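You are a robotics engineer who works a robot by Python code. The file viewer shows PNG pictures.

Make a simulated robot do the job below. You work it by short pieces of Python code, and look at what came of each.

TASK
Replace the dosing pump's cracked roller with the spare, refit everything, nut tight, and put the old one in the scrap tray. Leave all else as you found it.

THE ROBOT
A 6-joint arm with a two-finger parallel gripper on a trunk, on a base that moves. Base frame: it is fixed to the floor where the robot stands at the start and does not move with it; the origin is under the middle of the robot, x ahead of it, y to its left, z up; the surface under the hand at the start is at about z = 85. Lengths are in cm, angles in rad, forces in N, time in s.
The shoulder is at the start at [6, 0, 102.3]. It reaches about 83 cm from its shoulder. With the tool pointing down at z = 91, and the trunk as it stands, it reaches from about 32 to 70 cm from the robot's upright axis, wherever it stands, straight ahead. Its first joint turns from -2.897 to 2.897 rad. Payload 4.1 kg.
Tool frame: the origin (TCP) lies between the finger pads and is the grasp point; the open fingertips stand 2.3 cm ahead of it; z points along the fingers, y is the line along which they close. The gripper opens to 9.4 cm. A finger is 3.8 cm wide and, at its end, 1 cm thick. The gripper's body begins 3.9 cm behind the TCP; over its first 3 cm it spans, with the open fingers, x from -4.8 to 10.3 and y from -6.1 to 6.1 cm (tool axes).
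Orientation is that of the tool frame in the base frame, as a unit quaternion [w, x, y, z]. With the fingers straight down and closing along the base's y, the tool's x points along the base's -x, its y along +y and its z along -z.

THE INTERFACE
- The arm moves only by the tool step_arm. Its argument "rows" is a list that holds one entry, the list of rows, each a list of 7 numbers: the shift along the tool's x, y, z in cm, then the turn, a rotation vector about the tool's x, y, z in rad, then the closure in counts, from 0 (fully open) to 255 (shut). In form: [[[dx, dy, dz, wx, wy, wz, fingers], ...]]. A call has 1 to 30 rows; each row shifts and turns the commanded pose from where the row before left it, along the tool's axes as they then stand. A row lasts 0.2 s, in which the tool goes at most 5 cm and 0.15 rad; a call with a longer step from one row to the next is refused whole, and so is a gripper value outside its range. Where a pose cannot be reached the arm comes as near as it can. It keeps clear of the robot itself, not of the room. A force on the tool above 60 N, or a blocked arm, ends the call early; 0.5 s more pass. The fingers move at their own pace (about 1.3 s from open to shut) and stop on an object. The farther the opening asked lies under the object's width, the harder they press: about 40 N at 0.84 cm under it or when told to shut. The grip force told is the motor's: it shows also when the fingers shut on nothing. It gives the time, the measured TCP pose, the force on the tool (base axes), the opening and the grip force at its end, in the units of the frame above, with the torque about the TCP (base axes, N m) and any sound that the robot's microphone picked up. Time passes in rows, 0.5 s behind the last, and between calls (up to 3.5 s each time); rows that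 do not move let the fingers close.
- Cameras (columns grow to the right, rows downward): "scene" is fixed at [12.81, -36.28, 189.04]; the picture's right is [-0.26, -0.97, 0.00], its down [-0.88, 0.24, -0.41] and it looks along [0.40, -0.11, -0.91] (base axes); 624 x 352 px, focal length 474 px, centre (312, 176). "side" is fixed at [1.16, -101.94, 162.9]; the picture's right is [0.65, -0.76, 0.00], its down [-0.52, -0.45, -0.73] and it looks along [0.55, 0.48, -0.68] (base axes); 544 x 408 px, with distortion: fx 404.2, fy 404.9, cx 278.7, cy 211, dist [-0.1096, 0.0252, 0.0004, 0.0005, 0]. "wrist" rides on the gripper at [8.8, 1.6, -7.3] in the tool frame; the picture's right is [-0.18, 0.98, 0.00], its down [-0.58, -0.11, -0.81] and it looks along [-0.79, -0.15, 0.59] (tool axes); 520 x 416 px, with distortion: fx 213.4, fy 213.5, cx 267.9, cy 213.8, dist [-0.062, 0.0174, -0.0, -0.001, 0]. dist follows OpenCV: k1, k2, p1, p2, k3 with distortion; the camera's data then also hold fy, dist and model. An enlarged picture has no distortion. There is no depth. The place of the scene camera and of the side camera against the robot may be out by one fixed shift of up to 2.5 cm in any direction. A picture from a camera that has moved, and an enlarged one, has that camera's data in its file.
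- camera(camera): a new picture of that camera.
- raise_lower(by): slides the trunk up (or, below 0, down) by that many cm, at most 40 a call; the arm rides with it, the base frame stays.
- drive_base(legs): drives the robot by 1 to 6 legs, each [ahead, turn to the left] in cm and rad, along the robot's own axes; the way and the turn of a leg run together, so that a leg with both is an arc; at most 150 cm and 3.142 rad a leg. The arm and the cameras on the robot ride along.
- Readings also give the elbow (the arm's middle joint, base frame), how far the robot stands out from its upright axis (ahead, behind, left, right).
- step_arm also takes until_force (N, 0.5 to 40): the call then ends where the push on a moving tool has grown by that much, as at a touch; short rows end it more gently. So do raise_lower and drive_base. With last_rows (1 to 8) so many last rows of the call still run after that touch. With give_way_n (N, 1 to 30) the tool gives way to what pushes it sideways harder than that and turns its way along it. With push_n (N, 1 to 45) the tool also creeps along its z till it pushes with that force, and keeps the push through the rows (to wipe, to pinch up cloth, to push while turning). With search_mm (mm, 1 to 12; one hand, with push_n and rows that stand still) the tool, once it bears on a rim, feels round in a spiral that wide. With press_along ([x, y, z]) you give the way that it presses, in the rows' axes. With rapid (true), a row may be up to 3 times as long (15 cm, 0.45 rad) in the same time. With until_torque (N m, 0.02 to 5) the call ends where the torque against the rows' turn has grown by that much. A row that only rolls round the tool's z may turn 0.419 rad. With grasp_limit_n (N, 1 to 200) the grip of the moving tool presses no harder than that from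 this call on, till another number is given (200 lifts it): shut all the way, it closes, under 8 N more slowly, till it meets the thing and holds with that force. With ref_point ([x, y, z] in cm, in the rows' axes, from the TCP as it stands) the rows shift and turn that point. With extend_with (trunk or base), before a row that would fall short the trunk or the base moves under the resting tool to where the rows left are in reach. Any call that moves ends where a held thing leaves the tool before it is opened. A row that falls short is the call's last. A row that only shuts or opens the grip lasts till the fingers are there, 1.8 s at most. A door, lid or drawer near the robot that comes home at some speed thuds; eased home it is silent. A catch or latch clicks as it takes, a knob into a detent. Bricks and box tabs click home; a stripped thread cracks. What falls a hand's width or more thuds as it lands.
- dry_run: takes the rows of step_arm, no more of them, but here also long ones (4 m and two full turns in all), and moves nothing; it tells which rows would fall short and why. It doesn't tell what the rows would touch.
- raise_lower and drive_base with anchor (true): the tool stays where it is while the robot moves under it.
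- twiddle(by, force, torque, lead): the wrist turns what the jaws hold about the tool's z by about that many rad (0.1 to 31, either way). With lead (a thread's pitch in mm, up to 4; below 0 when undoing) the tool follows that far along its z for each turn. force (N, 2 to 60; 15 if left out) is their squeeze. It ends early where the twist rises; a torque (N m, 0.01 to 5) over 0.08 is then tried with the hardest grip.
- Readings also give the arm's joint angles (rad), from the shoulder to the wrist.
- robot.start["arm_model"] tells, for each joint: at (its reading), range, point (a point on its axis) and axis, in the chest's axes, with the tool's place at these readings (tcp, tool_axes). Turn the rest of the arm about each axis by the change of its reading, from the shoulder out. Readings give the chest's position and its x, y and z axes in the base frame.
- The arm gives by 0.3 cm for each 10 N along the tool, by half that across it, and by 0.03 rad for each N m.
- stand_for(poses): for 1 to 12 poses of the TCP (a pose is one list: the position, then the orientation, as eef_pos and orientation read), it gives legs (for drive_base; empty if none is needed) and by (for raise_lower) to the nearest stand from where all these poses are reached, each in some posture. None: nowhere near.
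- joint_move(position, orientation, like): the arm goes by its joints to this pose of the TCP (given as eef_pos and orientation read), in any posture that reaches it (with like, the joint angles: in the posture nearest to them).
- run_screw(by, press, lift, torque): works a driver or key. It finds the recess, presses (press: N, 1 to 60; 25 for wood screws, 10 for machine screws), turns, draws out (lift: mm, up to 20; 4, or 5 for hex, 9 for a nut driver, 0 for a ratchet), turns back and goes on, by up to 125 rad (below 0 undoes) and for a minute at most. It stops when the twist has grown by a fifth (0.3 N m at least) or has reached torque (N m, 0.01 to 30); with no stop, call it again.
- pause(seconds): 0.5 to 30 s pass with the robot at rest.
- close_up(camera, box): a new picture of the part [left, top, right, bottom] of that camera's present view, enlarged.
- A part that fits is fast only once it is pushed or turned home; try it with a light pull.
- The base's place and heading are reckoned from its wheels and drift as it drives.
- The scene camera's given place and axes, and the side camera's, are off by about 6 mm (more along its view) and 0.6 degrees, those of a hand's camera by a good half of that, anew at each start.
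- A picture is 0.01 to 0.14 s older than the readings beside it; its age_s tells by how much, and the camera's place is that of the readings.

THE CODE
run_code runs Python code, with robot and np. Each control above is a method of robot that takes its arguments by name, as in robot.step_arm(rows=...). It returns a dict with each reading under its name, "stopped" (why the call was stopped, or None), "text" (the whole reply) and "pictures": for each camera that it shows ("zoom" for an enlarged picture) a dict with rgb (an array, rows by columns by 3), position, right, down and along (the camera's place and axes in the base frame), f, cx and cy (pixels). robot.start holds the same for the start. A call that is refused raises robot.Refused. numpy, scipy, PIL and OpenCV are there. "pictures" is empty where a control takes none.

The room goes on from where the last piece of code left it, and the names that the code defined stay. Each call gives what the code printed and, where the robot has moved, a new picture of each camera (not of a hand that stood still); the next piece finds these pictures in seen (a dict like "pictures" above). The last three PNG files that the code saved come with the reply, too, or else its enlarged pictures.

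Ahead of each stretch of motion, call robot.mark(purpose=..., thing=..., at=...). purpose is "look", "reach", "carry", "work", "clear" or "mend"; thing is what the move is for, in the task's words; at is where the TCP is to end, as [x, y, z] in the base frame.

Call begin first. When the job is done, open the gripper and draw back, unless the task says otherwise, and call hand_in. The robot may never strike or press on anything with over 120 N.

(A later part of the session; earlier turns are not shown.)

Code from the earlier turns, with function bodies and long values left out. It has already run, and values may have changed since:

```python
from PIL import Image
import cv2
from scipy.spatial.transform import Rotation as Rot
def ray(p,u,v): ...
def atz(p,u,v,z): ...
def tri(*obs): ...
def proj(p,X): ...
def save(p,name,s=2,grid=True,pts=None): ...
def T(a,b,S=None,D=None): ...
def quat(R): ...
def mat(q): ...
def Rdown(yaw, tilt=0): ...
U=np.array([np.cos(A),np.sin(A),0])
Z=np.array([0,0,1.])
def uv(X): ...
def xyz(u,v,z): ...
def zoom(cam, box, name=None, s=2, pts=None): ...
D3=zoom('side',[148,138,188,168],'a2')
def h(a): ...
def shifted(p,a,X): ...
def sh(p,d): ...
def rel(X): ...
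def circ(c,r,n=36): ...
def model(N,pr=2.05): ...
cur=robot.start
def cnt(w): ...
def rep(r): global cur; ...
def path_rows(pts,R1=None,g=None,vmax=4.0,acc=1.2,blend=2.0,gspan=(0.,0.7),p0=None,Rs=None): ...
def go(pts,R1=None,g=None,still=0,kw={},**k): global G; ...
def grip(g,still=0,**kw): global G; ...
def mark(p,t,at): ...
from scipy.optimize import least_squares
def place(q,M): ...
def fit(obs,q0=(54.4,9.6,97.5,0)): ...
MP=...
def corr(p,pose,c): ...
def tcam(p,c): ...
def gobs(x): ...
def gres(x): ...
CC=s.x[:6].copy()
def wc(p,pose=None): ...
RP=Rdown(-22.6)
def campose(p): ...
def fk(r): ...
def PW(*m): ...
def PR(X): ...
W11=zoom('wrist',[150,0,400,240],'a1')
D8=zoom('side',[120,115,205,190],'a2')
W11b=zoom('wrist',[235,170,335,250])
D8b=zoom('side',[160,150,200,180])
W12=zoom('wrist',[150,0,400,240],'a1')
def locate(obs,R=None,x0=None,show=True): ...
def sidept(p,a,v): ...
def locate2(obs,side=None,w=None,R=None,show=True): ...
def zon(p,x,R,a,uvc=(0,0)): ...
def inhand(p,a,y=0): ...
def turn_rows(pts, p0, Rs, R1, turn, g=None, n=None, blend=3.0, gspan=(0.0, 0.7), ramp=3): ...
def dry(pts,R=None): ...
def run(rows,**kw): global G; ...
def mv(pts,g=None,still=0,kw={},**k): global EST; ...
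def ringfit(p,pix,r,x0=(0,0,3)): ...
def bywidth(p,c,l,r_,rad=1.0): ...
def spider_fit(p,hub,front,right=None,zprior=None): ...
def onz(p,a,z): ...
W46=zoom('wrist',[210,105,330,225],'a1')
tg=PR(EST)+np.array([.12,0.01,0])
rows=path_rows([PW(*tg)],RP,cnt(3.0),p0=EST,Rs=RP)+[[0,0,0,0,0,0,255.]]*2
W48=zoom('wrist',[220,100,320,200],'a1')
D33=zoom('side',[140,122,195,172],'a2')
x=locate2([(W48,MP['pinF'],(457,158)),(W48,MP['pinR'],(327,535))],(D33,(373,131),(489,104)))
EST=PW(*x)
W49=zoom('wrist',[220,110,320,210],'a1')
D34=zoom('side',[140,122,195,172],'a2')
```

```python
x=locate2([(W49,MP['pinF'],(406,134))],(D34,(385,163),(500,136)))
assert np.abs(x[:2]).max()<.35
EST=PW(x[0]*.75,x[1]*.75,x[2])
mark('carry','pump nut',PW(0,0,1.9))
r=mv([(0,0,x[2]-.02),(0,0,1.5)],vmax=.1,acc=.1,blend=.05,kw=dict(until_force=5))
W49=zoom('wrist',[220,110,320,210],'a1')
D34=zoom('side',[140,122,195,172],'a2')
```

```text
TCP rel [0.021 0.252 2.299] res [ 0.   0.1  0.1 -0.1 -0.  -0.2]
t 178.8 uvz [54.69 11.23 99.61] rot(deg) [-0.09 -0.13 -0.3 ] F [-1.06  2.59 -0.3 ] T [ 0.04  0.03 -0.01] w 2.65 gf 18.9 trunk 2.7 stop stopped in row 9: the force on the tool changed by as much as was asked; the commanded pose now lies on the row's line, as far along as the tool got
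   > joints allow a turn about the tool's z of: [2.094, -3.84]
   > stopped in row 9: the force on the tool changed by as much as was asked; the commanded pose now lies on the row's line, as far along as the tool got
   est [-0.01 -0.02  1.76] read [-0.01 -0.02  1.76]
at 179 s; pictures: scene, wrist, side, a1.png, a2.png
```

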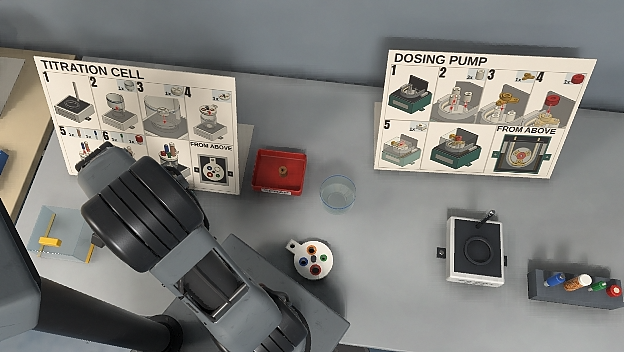

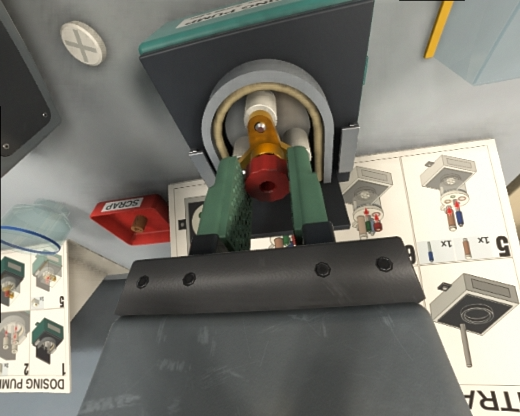

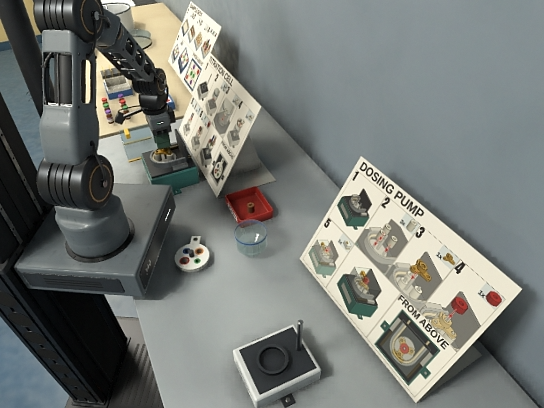

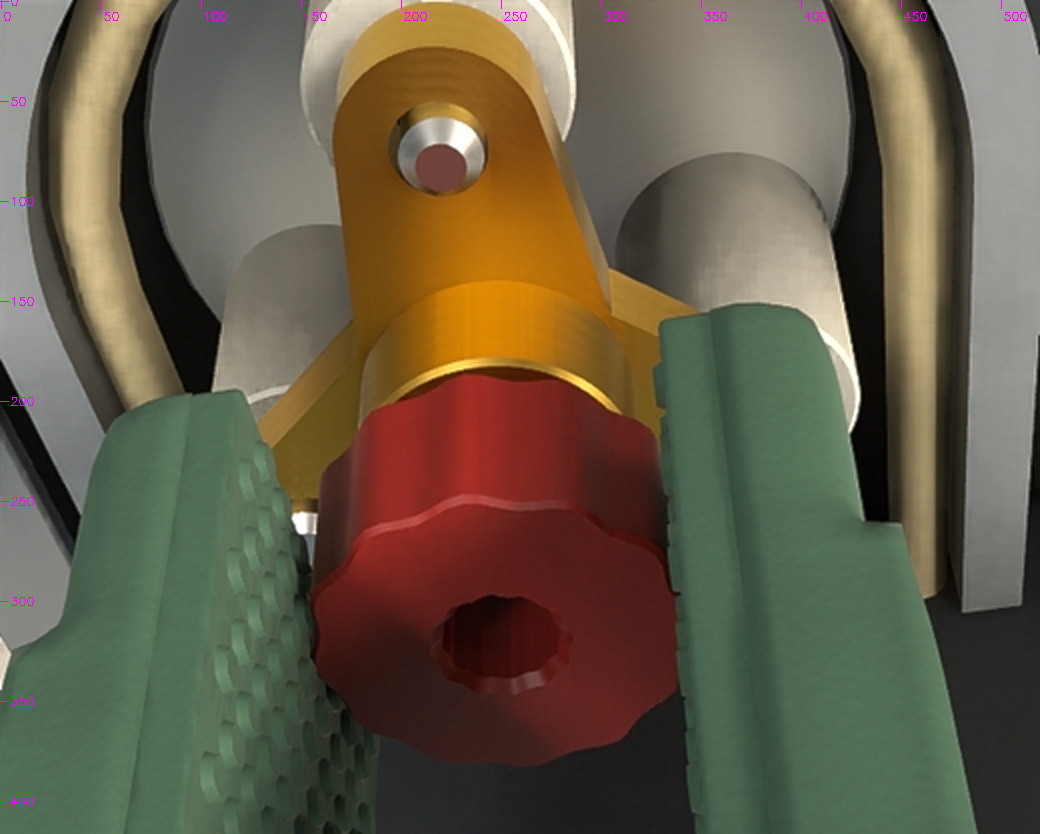

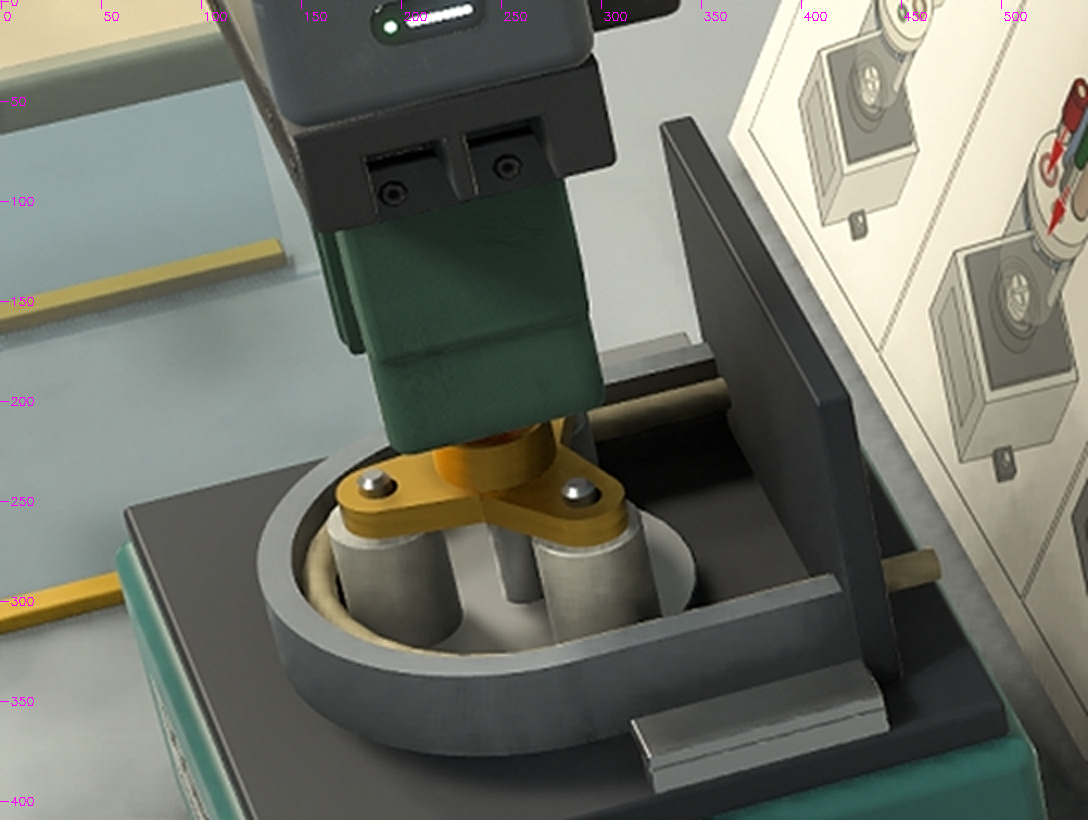

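```python
x=locate2([(W49,MP['pinF'],(441,168))],(D34,(392,193),(507,167)))
assert np.abs(x[:2]).max()<.12
mark('work','pump nut',PW(0,0,1.35))
r=rep(robot.twiddle(by=31,force=20,torque=0.6,lead=1.25)); print(PR(r['eef_pos']),r['joint angles'])
W50=zoom('wrist',[220,115,320,215],'a1')
D35=zoom('side',[140,122,195,172],'a2')
```

```text
TCP rel [-0.014 -0.005  1.847] res [ 0.   0.1  0.2  0.  -0.  -0.4]
t 249.7 uvz [54.75 11.33 98.96] rot(deg) [-0.1  -0.15 83.38] F [0.5 0.1 0.5] T [0.01 0.   0.01] w 4.12 gf 0.2 trunk 2.7 stop the twist at the wrist rose to the torque asked for
   > mean force: [-0.03, 0.33, 0.02]
   > fingers rolled: 25.691
   > strokes: 12
   > stopped: the twist at the wrist rose to the torque asked for
[0.05 0.08 1.11] [-1.442, 0.354, 0.0, 2.138, 0.0, 0.646, -0.531]
at 250 s; pictures: scene, wrist, side, a1.png, a2.png
```

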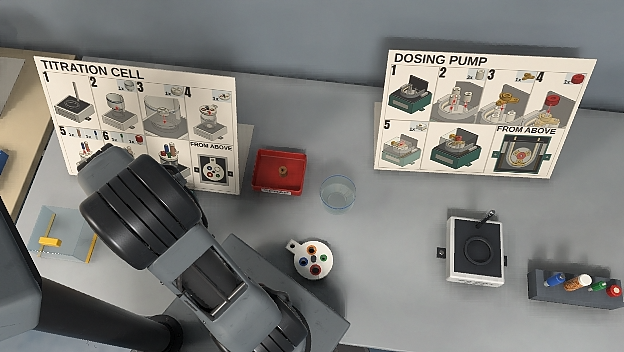

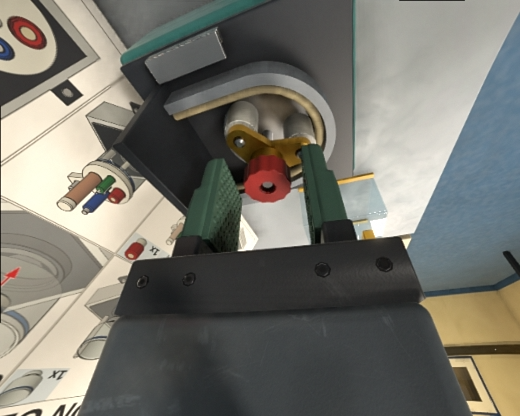

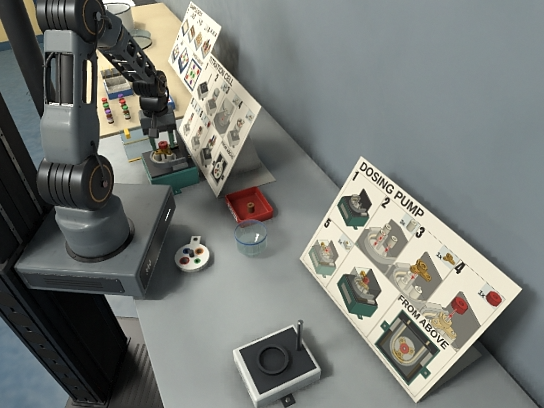

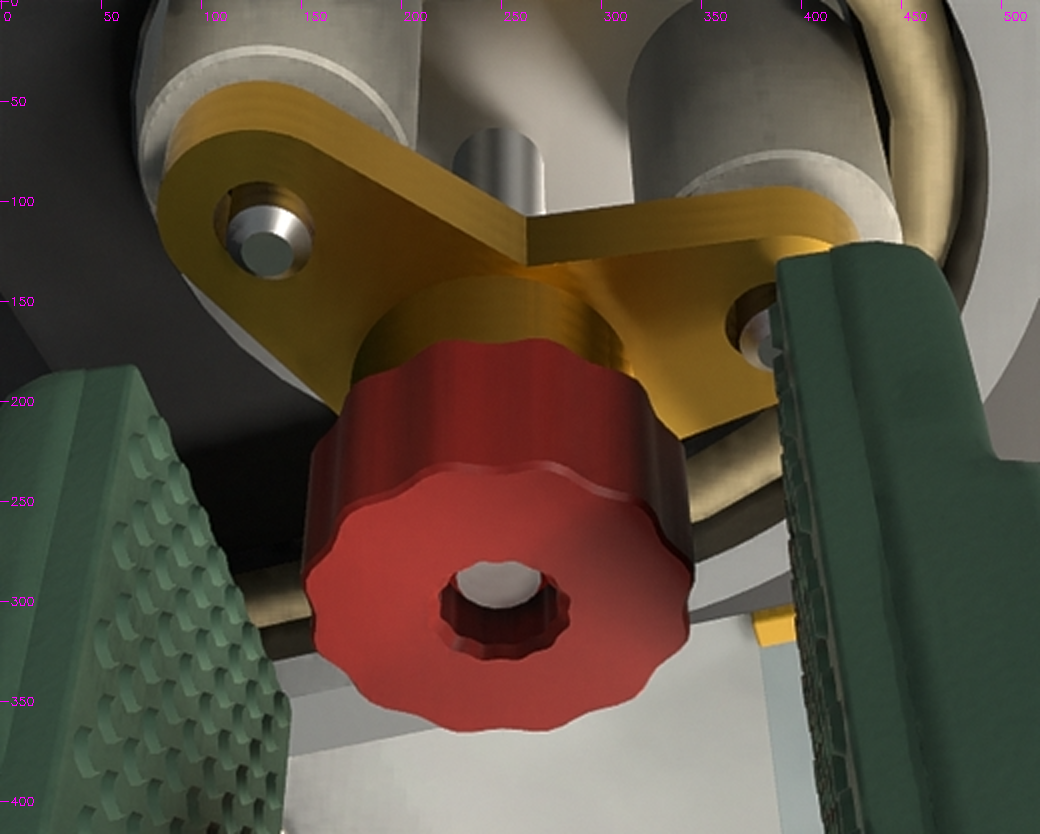

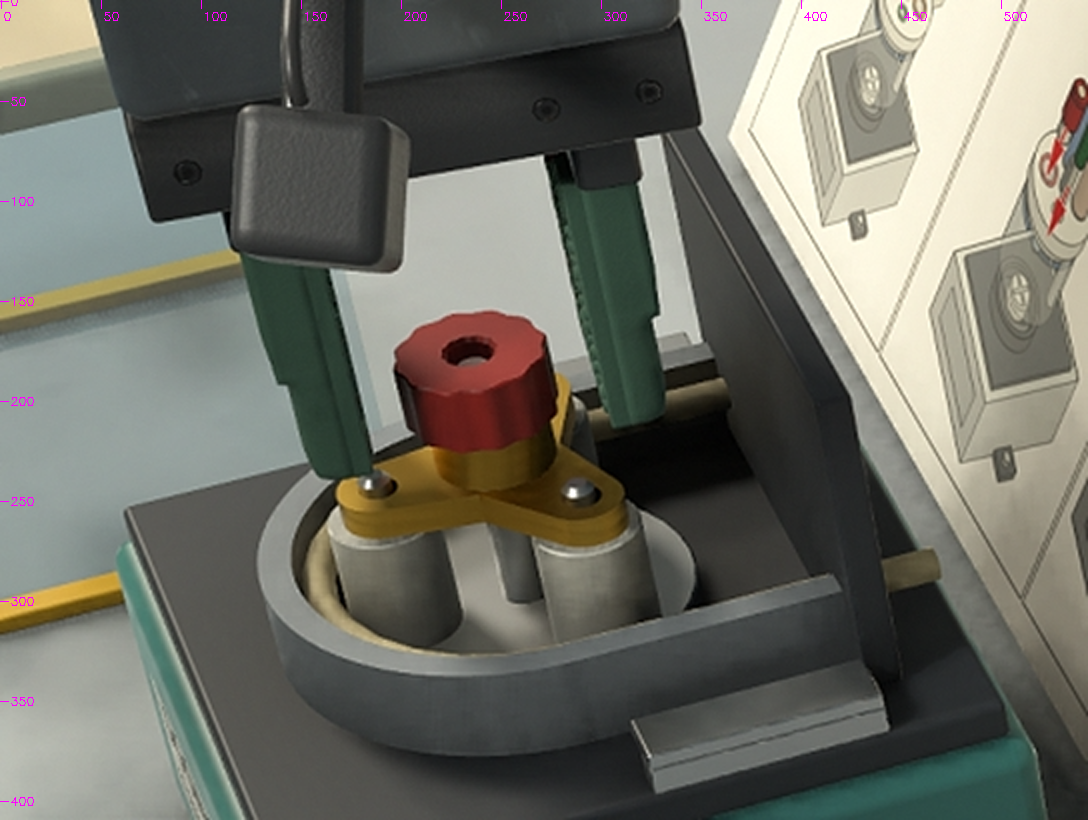

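```python
D36=zoom('side',[148,138,188,168])
Image.fromarray(cv2.resize(np.hstack([D3['rgb'][20:260,70:360],D36['rgb'][20:260,70:360]]),None,fx=2.2,fy=2.2,interpolation=cv2.INTER_CUBIC)).save('a1.png')
S8=zoom('scene',[15,190,125,275],'a2')
Rn=mat(cur['orientation']); p0=PW(0.02,0.04,1.25)
rows1=path_rows([PW(0,0,3.6)],Rn,p0=p0,Rs=Rn,acc=.8)
rows2=turn_rows([PW(-1,3,5.2),PW(-8.3,20,4.5),PW(-8.3,20,-1.2)],PW(0,0,3.6),Rn,RP,np.radians(83.7),g=cnt(5.6),n=14,blend=4)
print(len(rows1+rows2),np.abs(np.array(rows2)).max(0),robot.dry_run(rows=[rows1+rows2+[[0,0,2.5,0,0,0,100],[0,0,-14,0,0,0,100],[0,-20,0,0,0,0,100],[0,0,7,0,0,0,100]]])['text'])
```

```text
17 [  1.777   2.171   2.134   0.      0.      0.122 248.972] every row is in reach
at 250 s; pictures: scene, wrist, side, a1.png, a2.png
```

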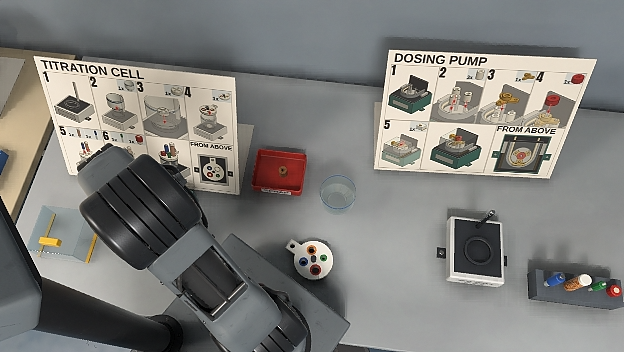

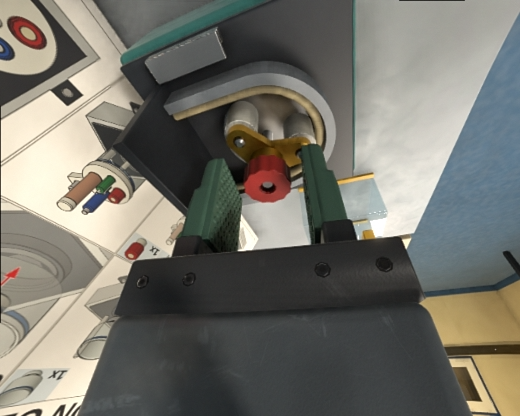

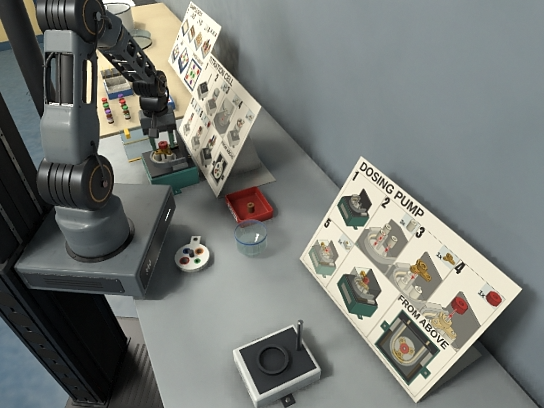

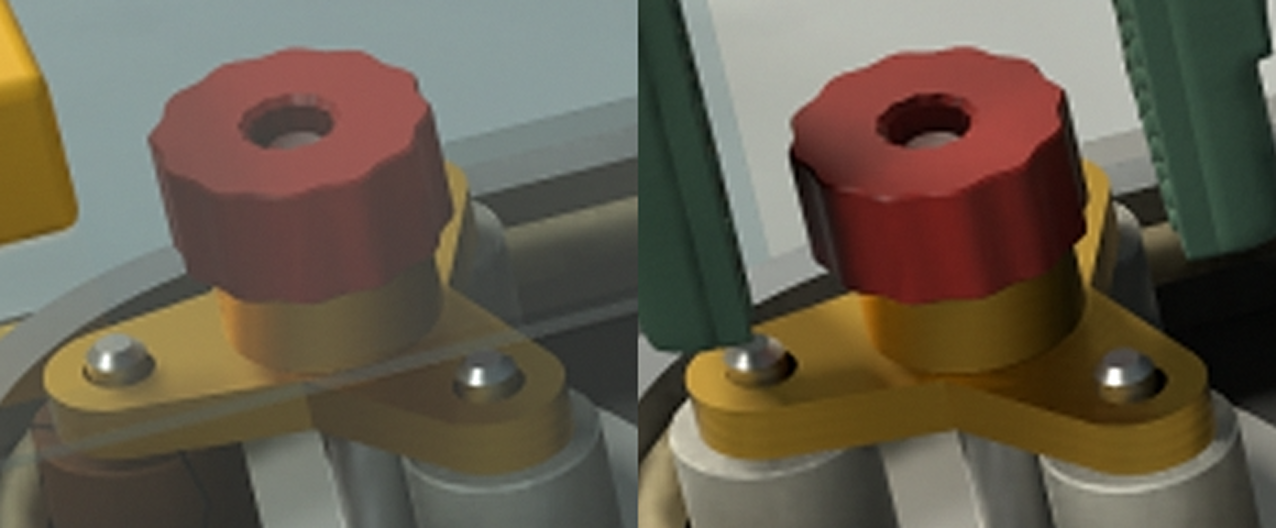

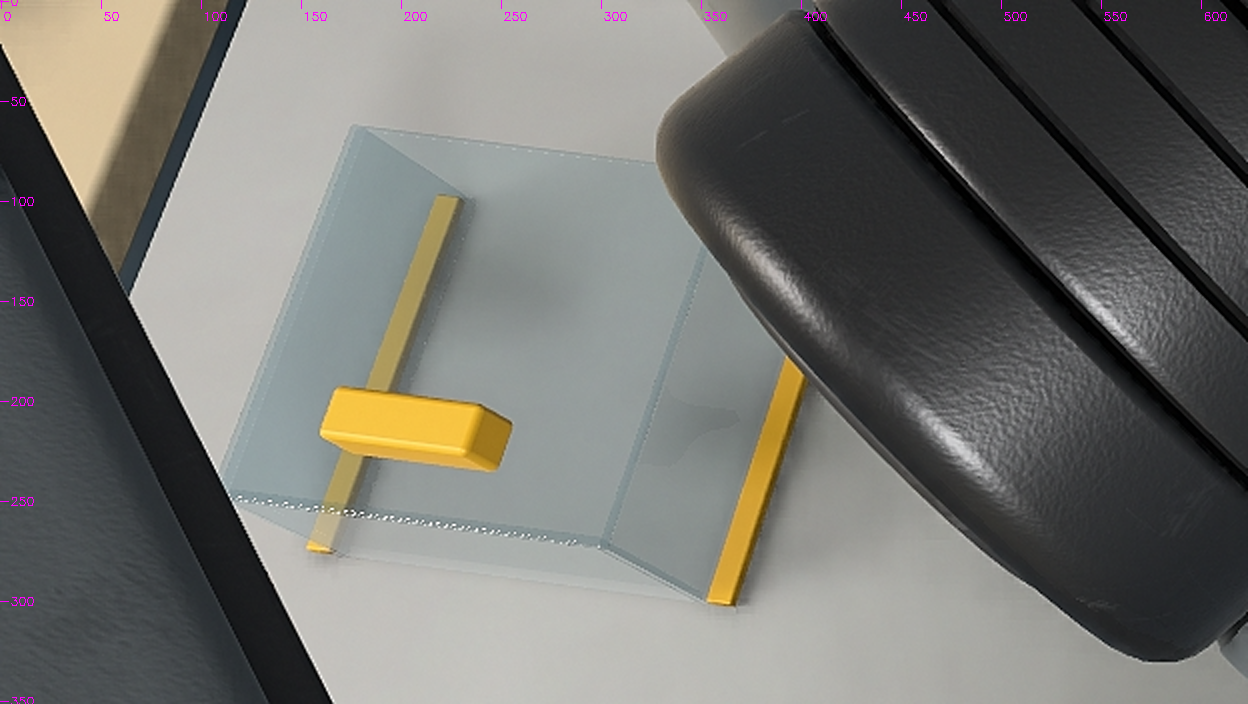

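```python
G=cnt(4.15)
rows1=path_rows([PW(0,0,3.6)],Rn,p0=p0,Rs=Rn,acc=.8)
rows2=turn_rows([PW(-1,3,5.0),PW(-8.3,20,4.0),PW(-8.3,20,-1.7)],PW(0,0,3.6),Rn,RP,np.radians(83.7),g=cnt(5.6),n=14,blend=4)
mark('reach','pump cover',PW(-8.3,20,-3.7))
r=run(rows1+rows2+[[0,0,0,0,0,0,cnt(5.6)]]); EST=PW(-8.3,20,-1.7); print(PR(r['eef_pos']))
W51=zoom('wrist',[150,0,400,240],'a1')
```

```text
t 253.5 uvz [46.56 31.3  95.97] rot(deg) [ 0.    0.   -0.07] F [ 0.61 -0.18  0.2 ] T [0.04 0.02 0.01] w 5.55 gf 0.1 trunk 2.7 stop None
   > joints allow a turn about the tool's z of: [1.571, -4.189]
[-8.25 20.   -1.88]
at 254 s; pictures: scene, wrist, side, a1.png
```

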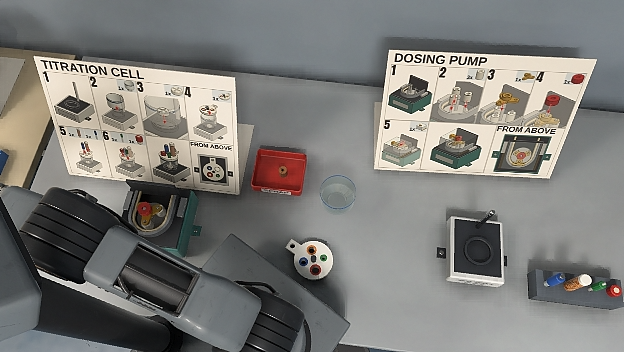

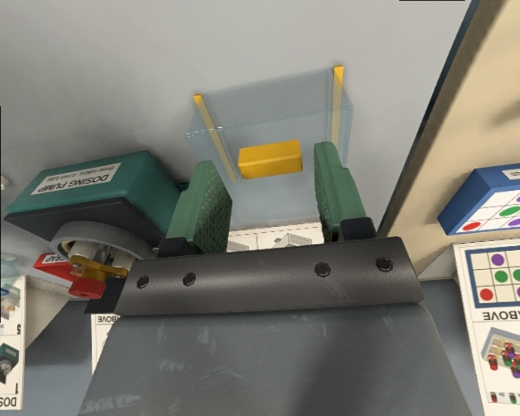

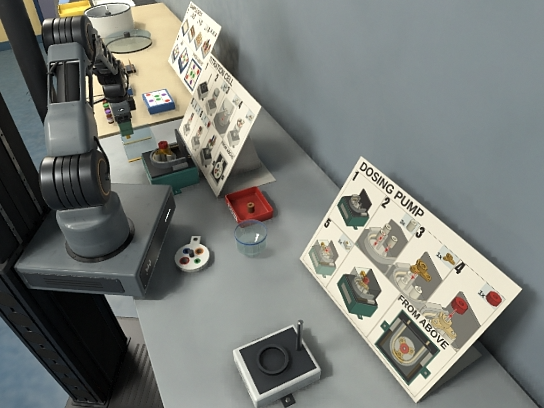

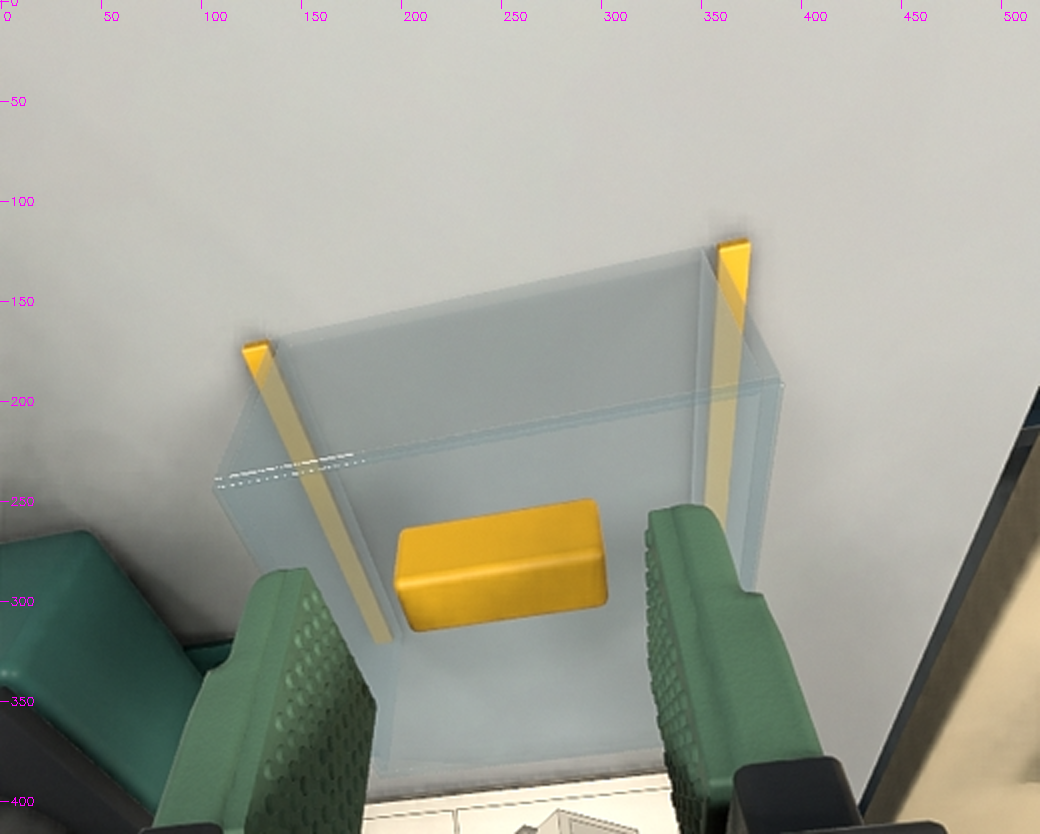

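```python
CM=np.array([onz(W12,a,z) for a,z in [((220,396),8.5),((762,286),8.5),((385,603),2.85),((596,570),2.85),((404,711),1.05),((184,556),2.85),((799,450),2.85)]]); print(CM)
def cover_fit(p,pix):
    c=tcam(p,CC)
    f=lambda x:(proj(c,x[:3]+CM@Rot.from_euler('z',x[3],degrees=True).as_matrix().T)-np.array([h(a) for a in pix])).ravel()
    s=least_squares(f,[0,0,1,0]); print('cover',s.x.round(3),s.fun.round(1)); return s.x
d=cover_fit(W51,[(242,350),(751,243),(400,529),(596,499),(413,632),(214,485),(783,384)])
assert abs(d[0])<.4 and abs(d[1])<.4 and 1.5<d[2]<2.2 and abs(d[3])<1
mark('reach','pump cover',PW(-8.3-d[0],20+d[1],-3.7))
st=np.array([d[0]*.7,d[1]*.7,d[2],0,0,np.radians(d[3])])
rows=[[float(a) for a in np.r_[st*k,cnt(w)]] for k,w in ((.15,5.4),(.35,5.1),(.35,4.8),(.15,4.7))]
r=run(rows); r=grip(255,still=1,grasp_limit_n=30); print(PR(r['eef_pos']))
W52=zoom('wrist',[150,0,400,240],'a1')
```

```text
[[ 2.154 -5.852  8.5  ]
 [ 2.134  5.922  8.5  ]
 [ 0.329 -2.034  2.85 ]
 [ 0.355  1.973  2.85 ]
 [-0.771 -1.854  1.05 ]
 [ 2.071 -5.195  2.85 ]
 [ 2.105  5.237  2.85 ]]
cover [0.114 0.163 1.915 0.46 ] [-0.1 -1.4 -0.1  0.3 -0.4  2.  -0.3  0.8  1.8  0.2  0.  -0.7 -0.7 -1.3]
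t 254.6 uvz [46.33 31.34 94.12] rot(deg) [ 0.32  0.18 -0.54] F [-0.02 -0.22 -0.5 ] T [-0.03 -0.01 -0.01] w 4.73 gf 0.0 trunk 2.7 stop None
   > joints allow a turn about the tool's z of: [1.571, -4.189]
t 255.6 uvz [46.35 31.36 94.1 ] rot(deg) [ 0.32  0.18 -0.54] F [-0.45  0.57  0.3 ] T [ 0.02 -0.1   0.04] w 3.95 gf 26.7 trunk 2.7 stop None
   > mean force: [-0.19, -0.17, 0.17]
   > joints allow a turn about the tool's z of: [1.571, -4.189]
[-8.46 20.07 -3.75]
at 256 s; pictures: scene, wrist, side, a1.png
```

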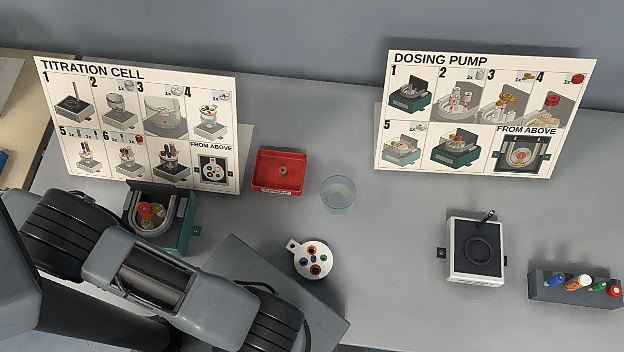

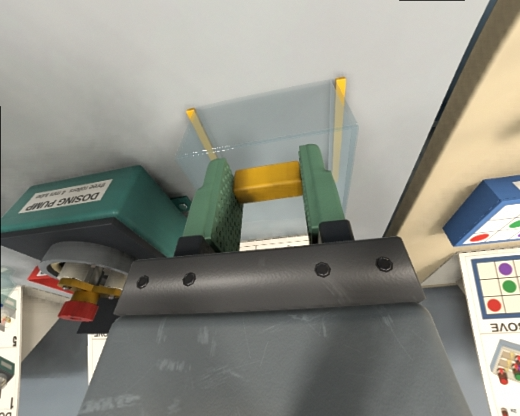

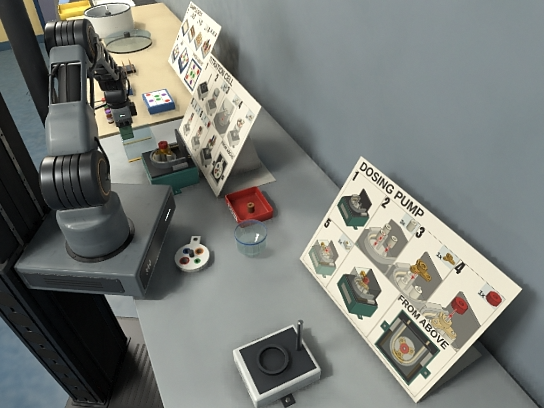

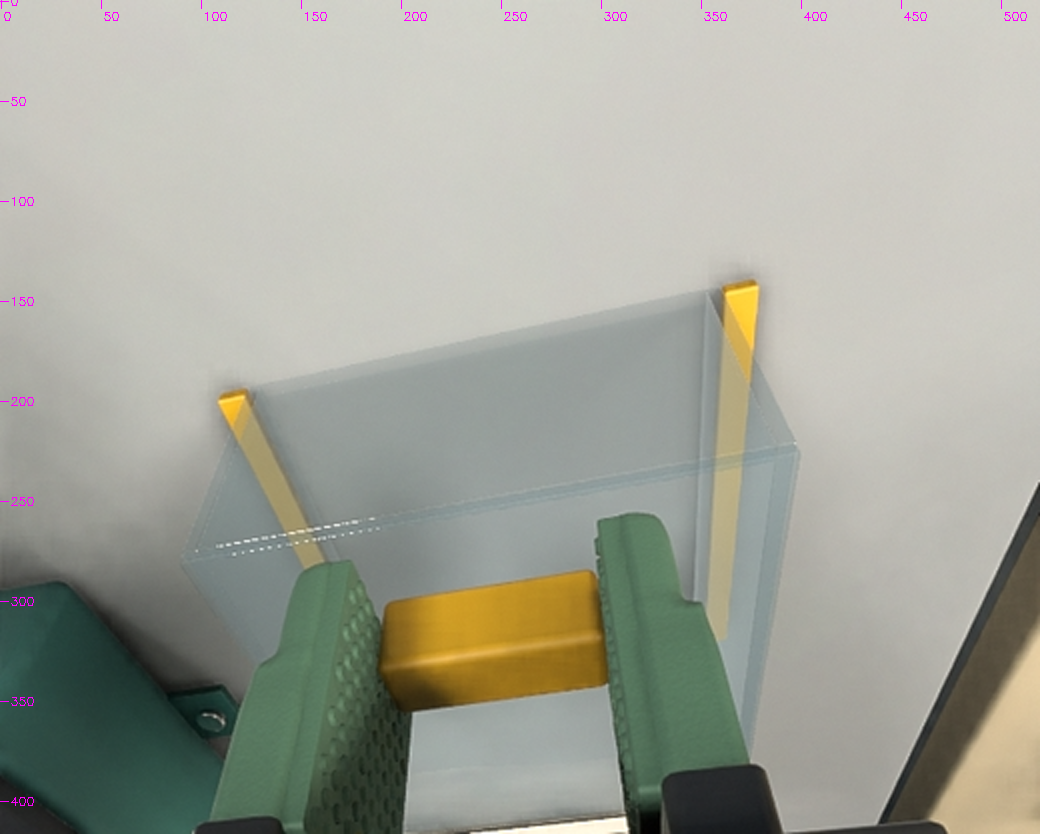

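```python
EST=PW(-8.38,20.08,-3.68)
mark('carry','pump cover',PW(-8.3,0,3.3))
Rs=Rot.from_rotvec(np.radians(.25)*U+np.radians(-.08)*Z).as_matrix()@RP
rows=path_rows([PW(-8.3,20,10.3),PW(-8.4,0,10.3),PW(-8.35,0,5.4)],RP,p0=EST,Rs=Rs,vmax=3.5,acc=.6,blend=3.0)
r=run(rows+[[0,0,0,0,0,0,G]]); EST=PW(-8.35,0,5.4); print(PR(r['eef_pos']))
W53=zoom('wrist',[150,0,400,240],'a1')
W54=zoom('wrist',[235,170,335,250])
Image.fromarray(np.hstack([W11b['rgb'],W54['rgb']])).save('a2.png')
D37=zoom('side',[120,115,205,190],'a3')
```

```text
t 259.2 uvz [ 46.24  11.17 103.47] rot(deg) [-0.25  0.07 -0.66] F [ 0.47 -0.35 -1.1 ] T [-0.    0.01  0.02] w 3.95 gf 26.1 trunk 2.7 stop None
   > joints allow a turn about the tool's z of: [1.745, -4.014]
[-8.46 -0.12  5.62]
at 259 s; pictures: scene, wrist, side, a1.png, a2.png, a3.png
```

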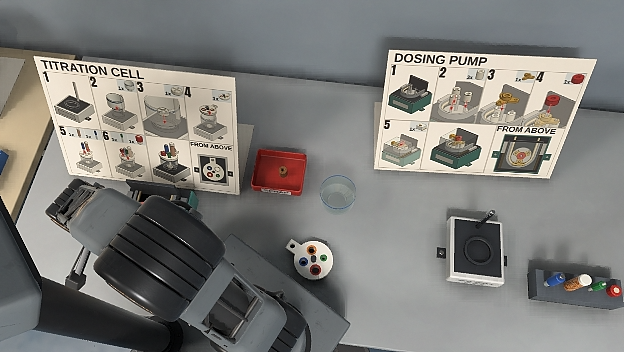

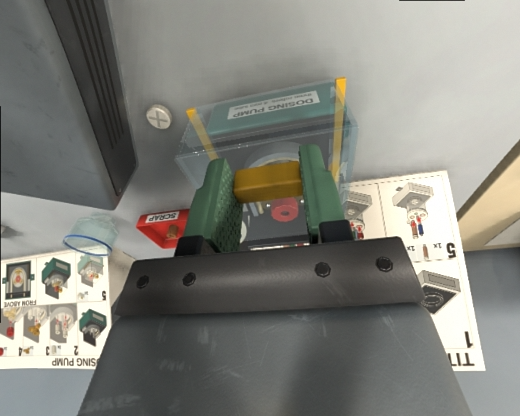

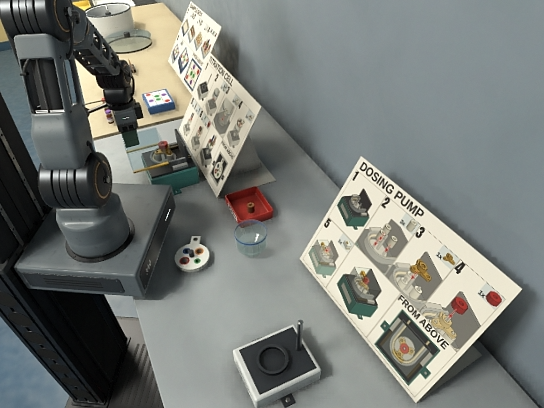

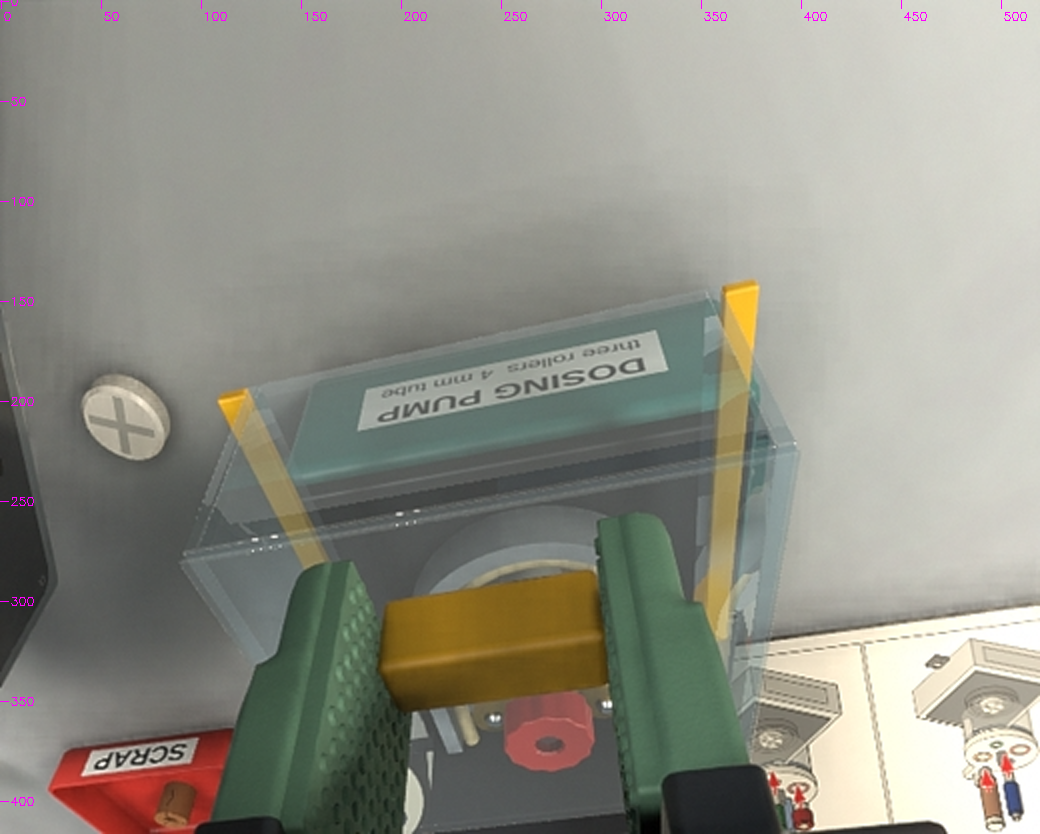

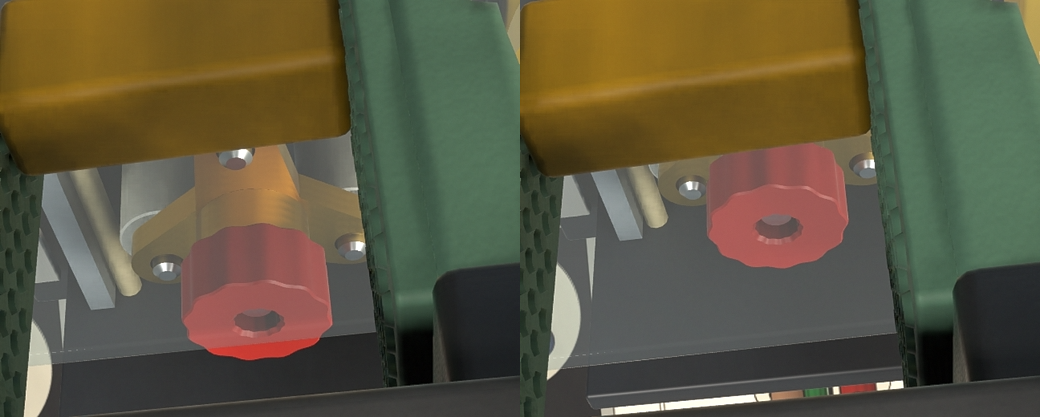

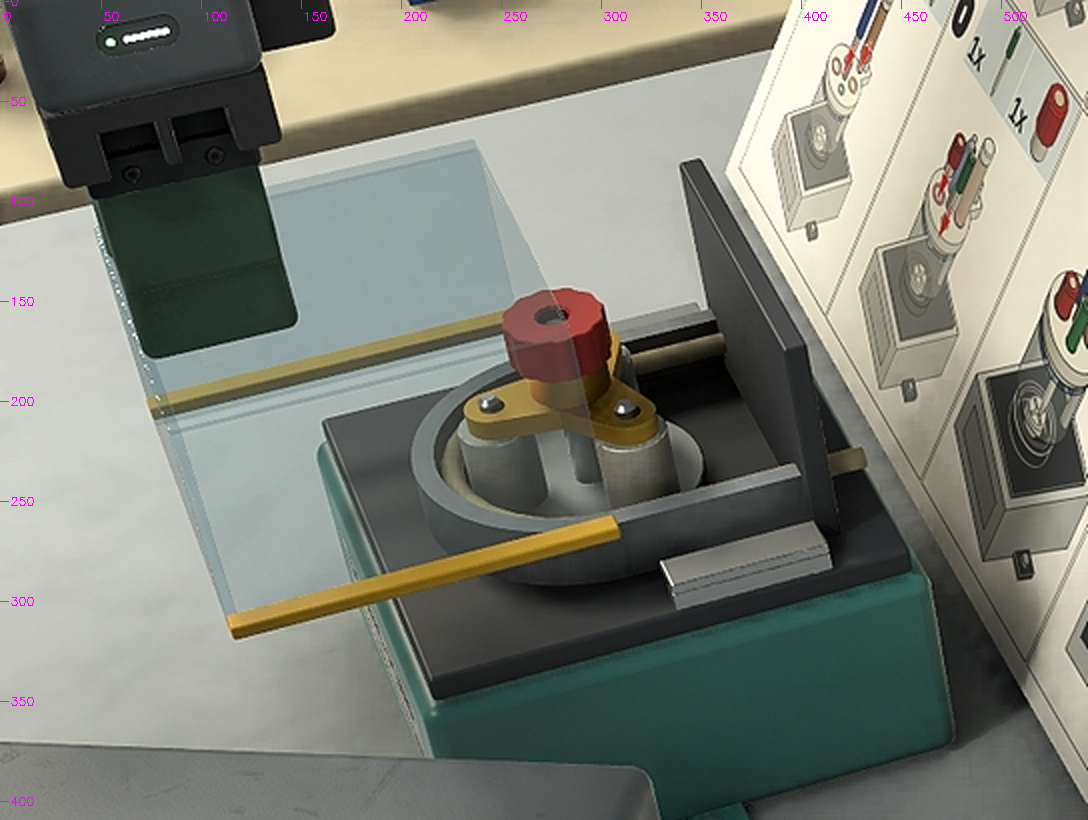

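```python
def d2(a): return (a[0]*2+.5,a[1]*2+.5)
xo=locate2([(W11b,MP['nut'],d2((259,321))),(W11b,MP['pinR'],d2((167,273))),(W11b,MP['pinL'],d2((353,253))),(W11b,MP['pinF'],d2((236,163)))],(D8,(159,251),(240,232)))
xn=locate2([(W54,MP['nut'],d2((778-520,229))),(W54,MP['pinR'],d2((692-520,193))),(W54,MP['pinL'],d2((865-520,172)))],(D37,(133,174),(214,155)))
print('rail end out',sidept(D8,(638,592),-5.95),sidept(D8,(257,693),-5.95),'now',sidept(D37,(619,528),-6.05),sidept(D37,(233,628),-6.05))
cover_fit(W53,[(218,399),(759,286),(385,603),(596,570),(404,711),(182,558),(798,449)])
for p,x_,L in ((W11,xo,[(344,468),(677,405)]),(W53,xn,[(358,430),(667,371)])):
    wq=wc(p,(PW(*x_),RP)); out=[]
    for a in L:
        o,d=ray(wq,*h(a)); n=PW(1,0,0)-PW(0,0,0); out.append(PR(o+d*((PW(-6.45,0,0)-o)@n)/(d@n)))
    print('label',out)
```

```text
TCP rel [-8.439 -0.028  3.352] res [-0.7  0.3  0.2  0.2  0.3 -0.   0.1 -0.8 -0.3  0.5  0.2  0.3]
TCP rel [-8.533 -0.094  5.55 ] res [-1.  -0.3 -0.4 -0.5  0.7 -0.6 -1.1  1.2  0.7  1.1]
rail end out [-0.26 -5.95 -5.25] [-10.41  -5.95  -5.14] now [-0.38 -6.05 -3.02] [-10.5   -6.05  -2.9 ]
cover [-0.003 -0.02  -0.006 -0.281] [ 0.7 -0.6  0.8 -0.5 -0.5  0.5 -0.6  0.1 -0.4  0.4  0.6 -0.1 -0.4  0.1]
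label [array([-6.45, -4.93, -8.5 ]), array([-6.45,  4.82, -8.6 ])]
label [array([-6.45, -4.85, -8.52]), array([-6.45,  4.79, -8.52])]
at 259 s; pictures: none, as the robot has not moved
```

```python
EST=PW(-8.53,-.085,5.55)
mark('carry','pump cover',PW(-8.25,-.03,3.3))
r=mv([(-8.25,-.03,4.6),(-8.25,-.03,3.1)],vmax=.35,acc=.08,blend=.3,kw=dict(until_force=3))
W53=zoom('wrist',[150,0,400,240],'a1')
W54=zoom('wrist',[235,170,335,250]); D38=zoom('side',[160,150,200,180])
Image.fromarray(np.vstack([np.hstack([W11b['rgb'],W54['rgb']]),np.hstack([D8b['rgb'][:,:520],D38['rgb'][:,:520]])])).save('a2.png')
D37=zoom('side',[120,115,205,190],'a3')
```

```text
t 261.9 uvz [ 46.7   11.31 101.18] rot(deg) [-0.25  0.07 -0.66] F [ 0.47  0.95 -1.5 ] T [-0.   -0.02  0.03] w 3.95 gf 26.1 trunk 2.7 stop stopped in row 11: the force on the tool changed by as much as was asked; the commanded pose now lies on the row's line, as far along as the tool got
   > joints allow a turn about the tool's z of: [1.745, -4.014]
   > stopped in row 11: the force on the tool changed by as much as was asked; the commanded pose now lies on the row's line, as far along as the tool got
   est [-8.    0.02  3.33] read [-8.    0.02  3.33]
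at 262 s; pictures: scene, wrist, side, a1.png, a2.png, a3.png
```

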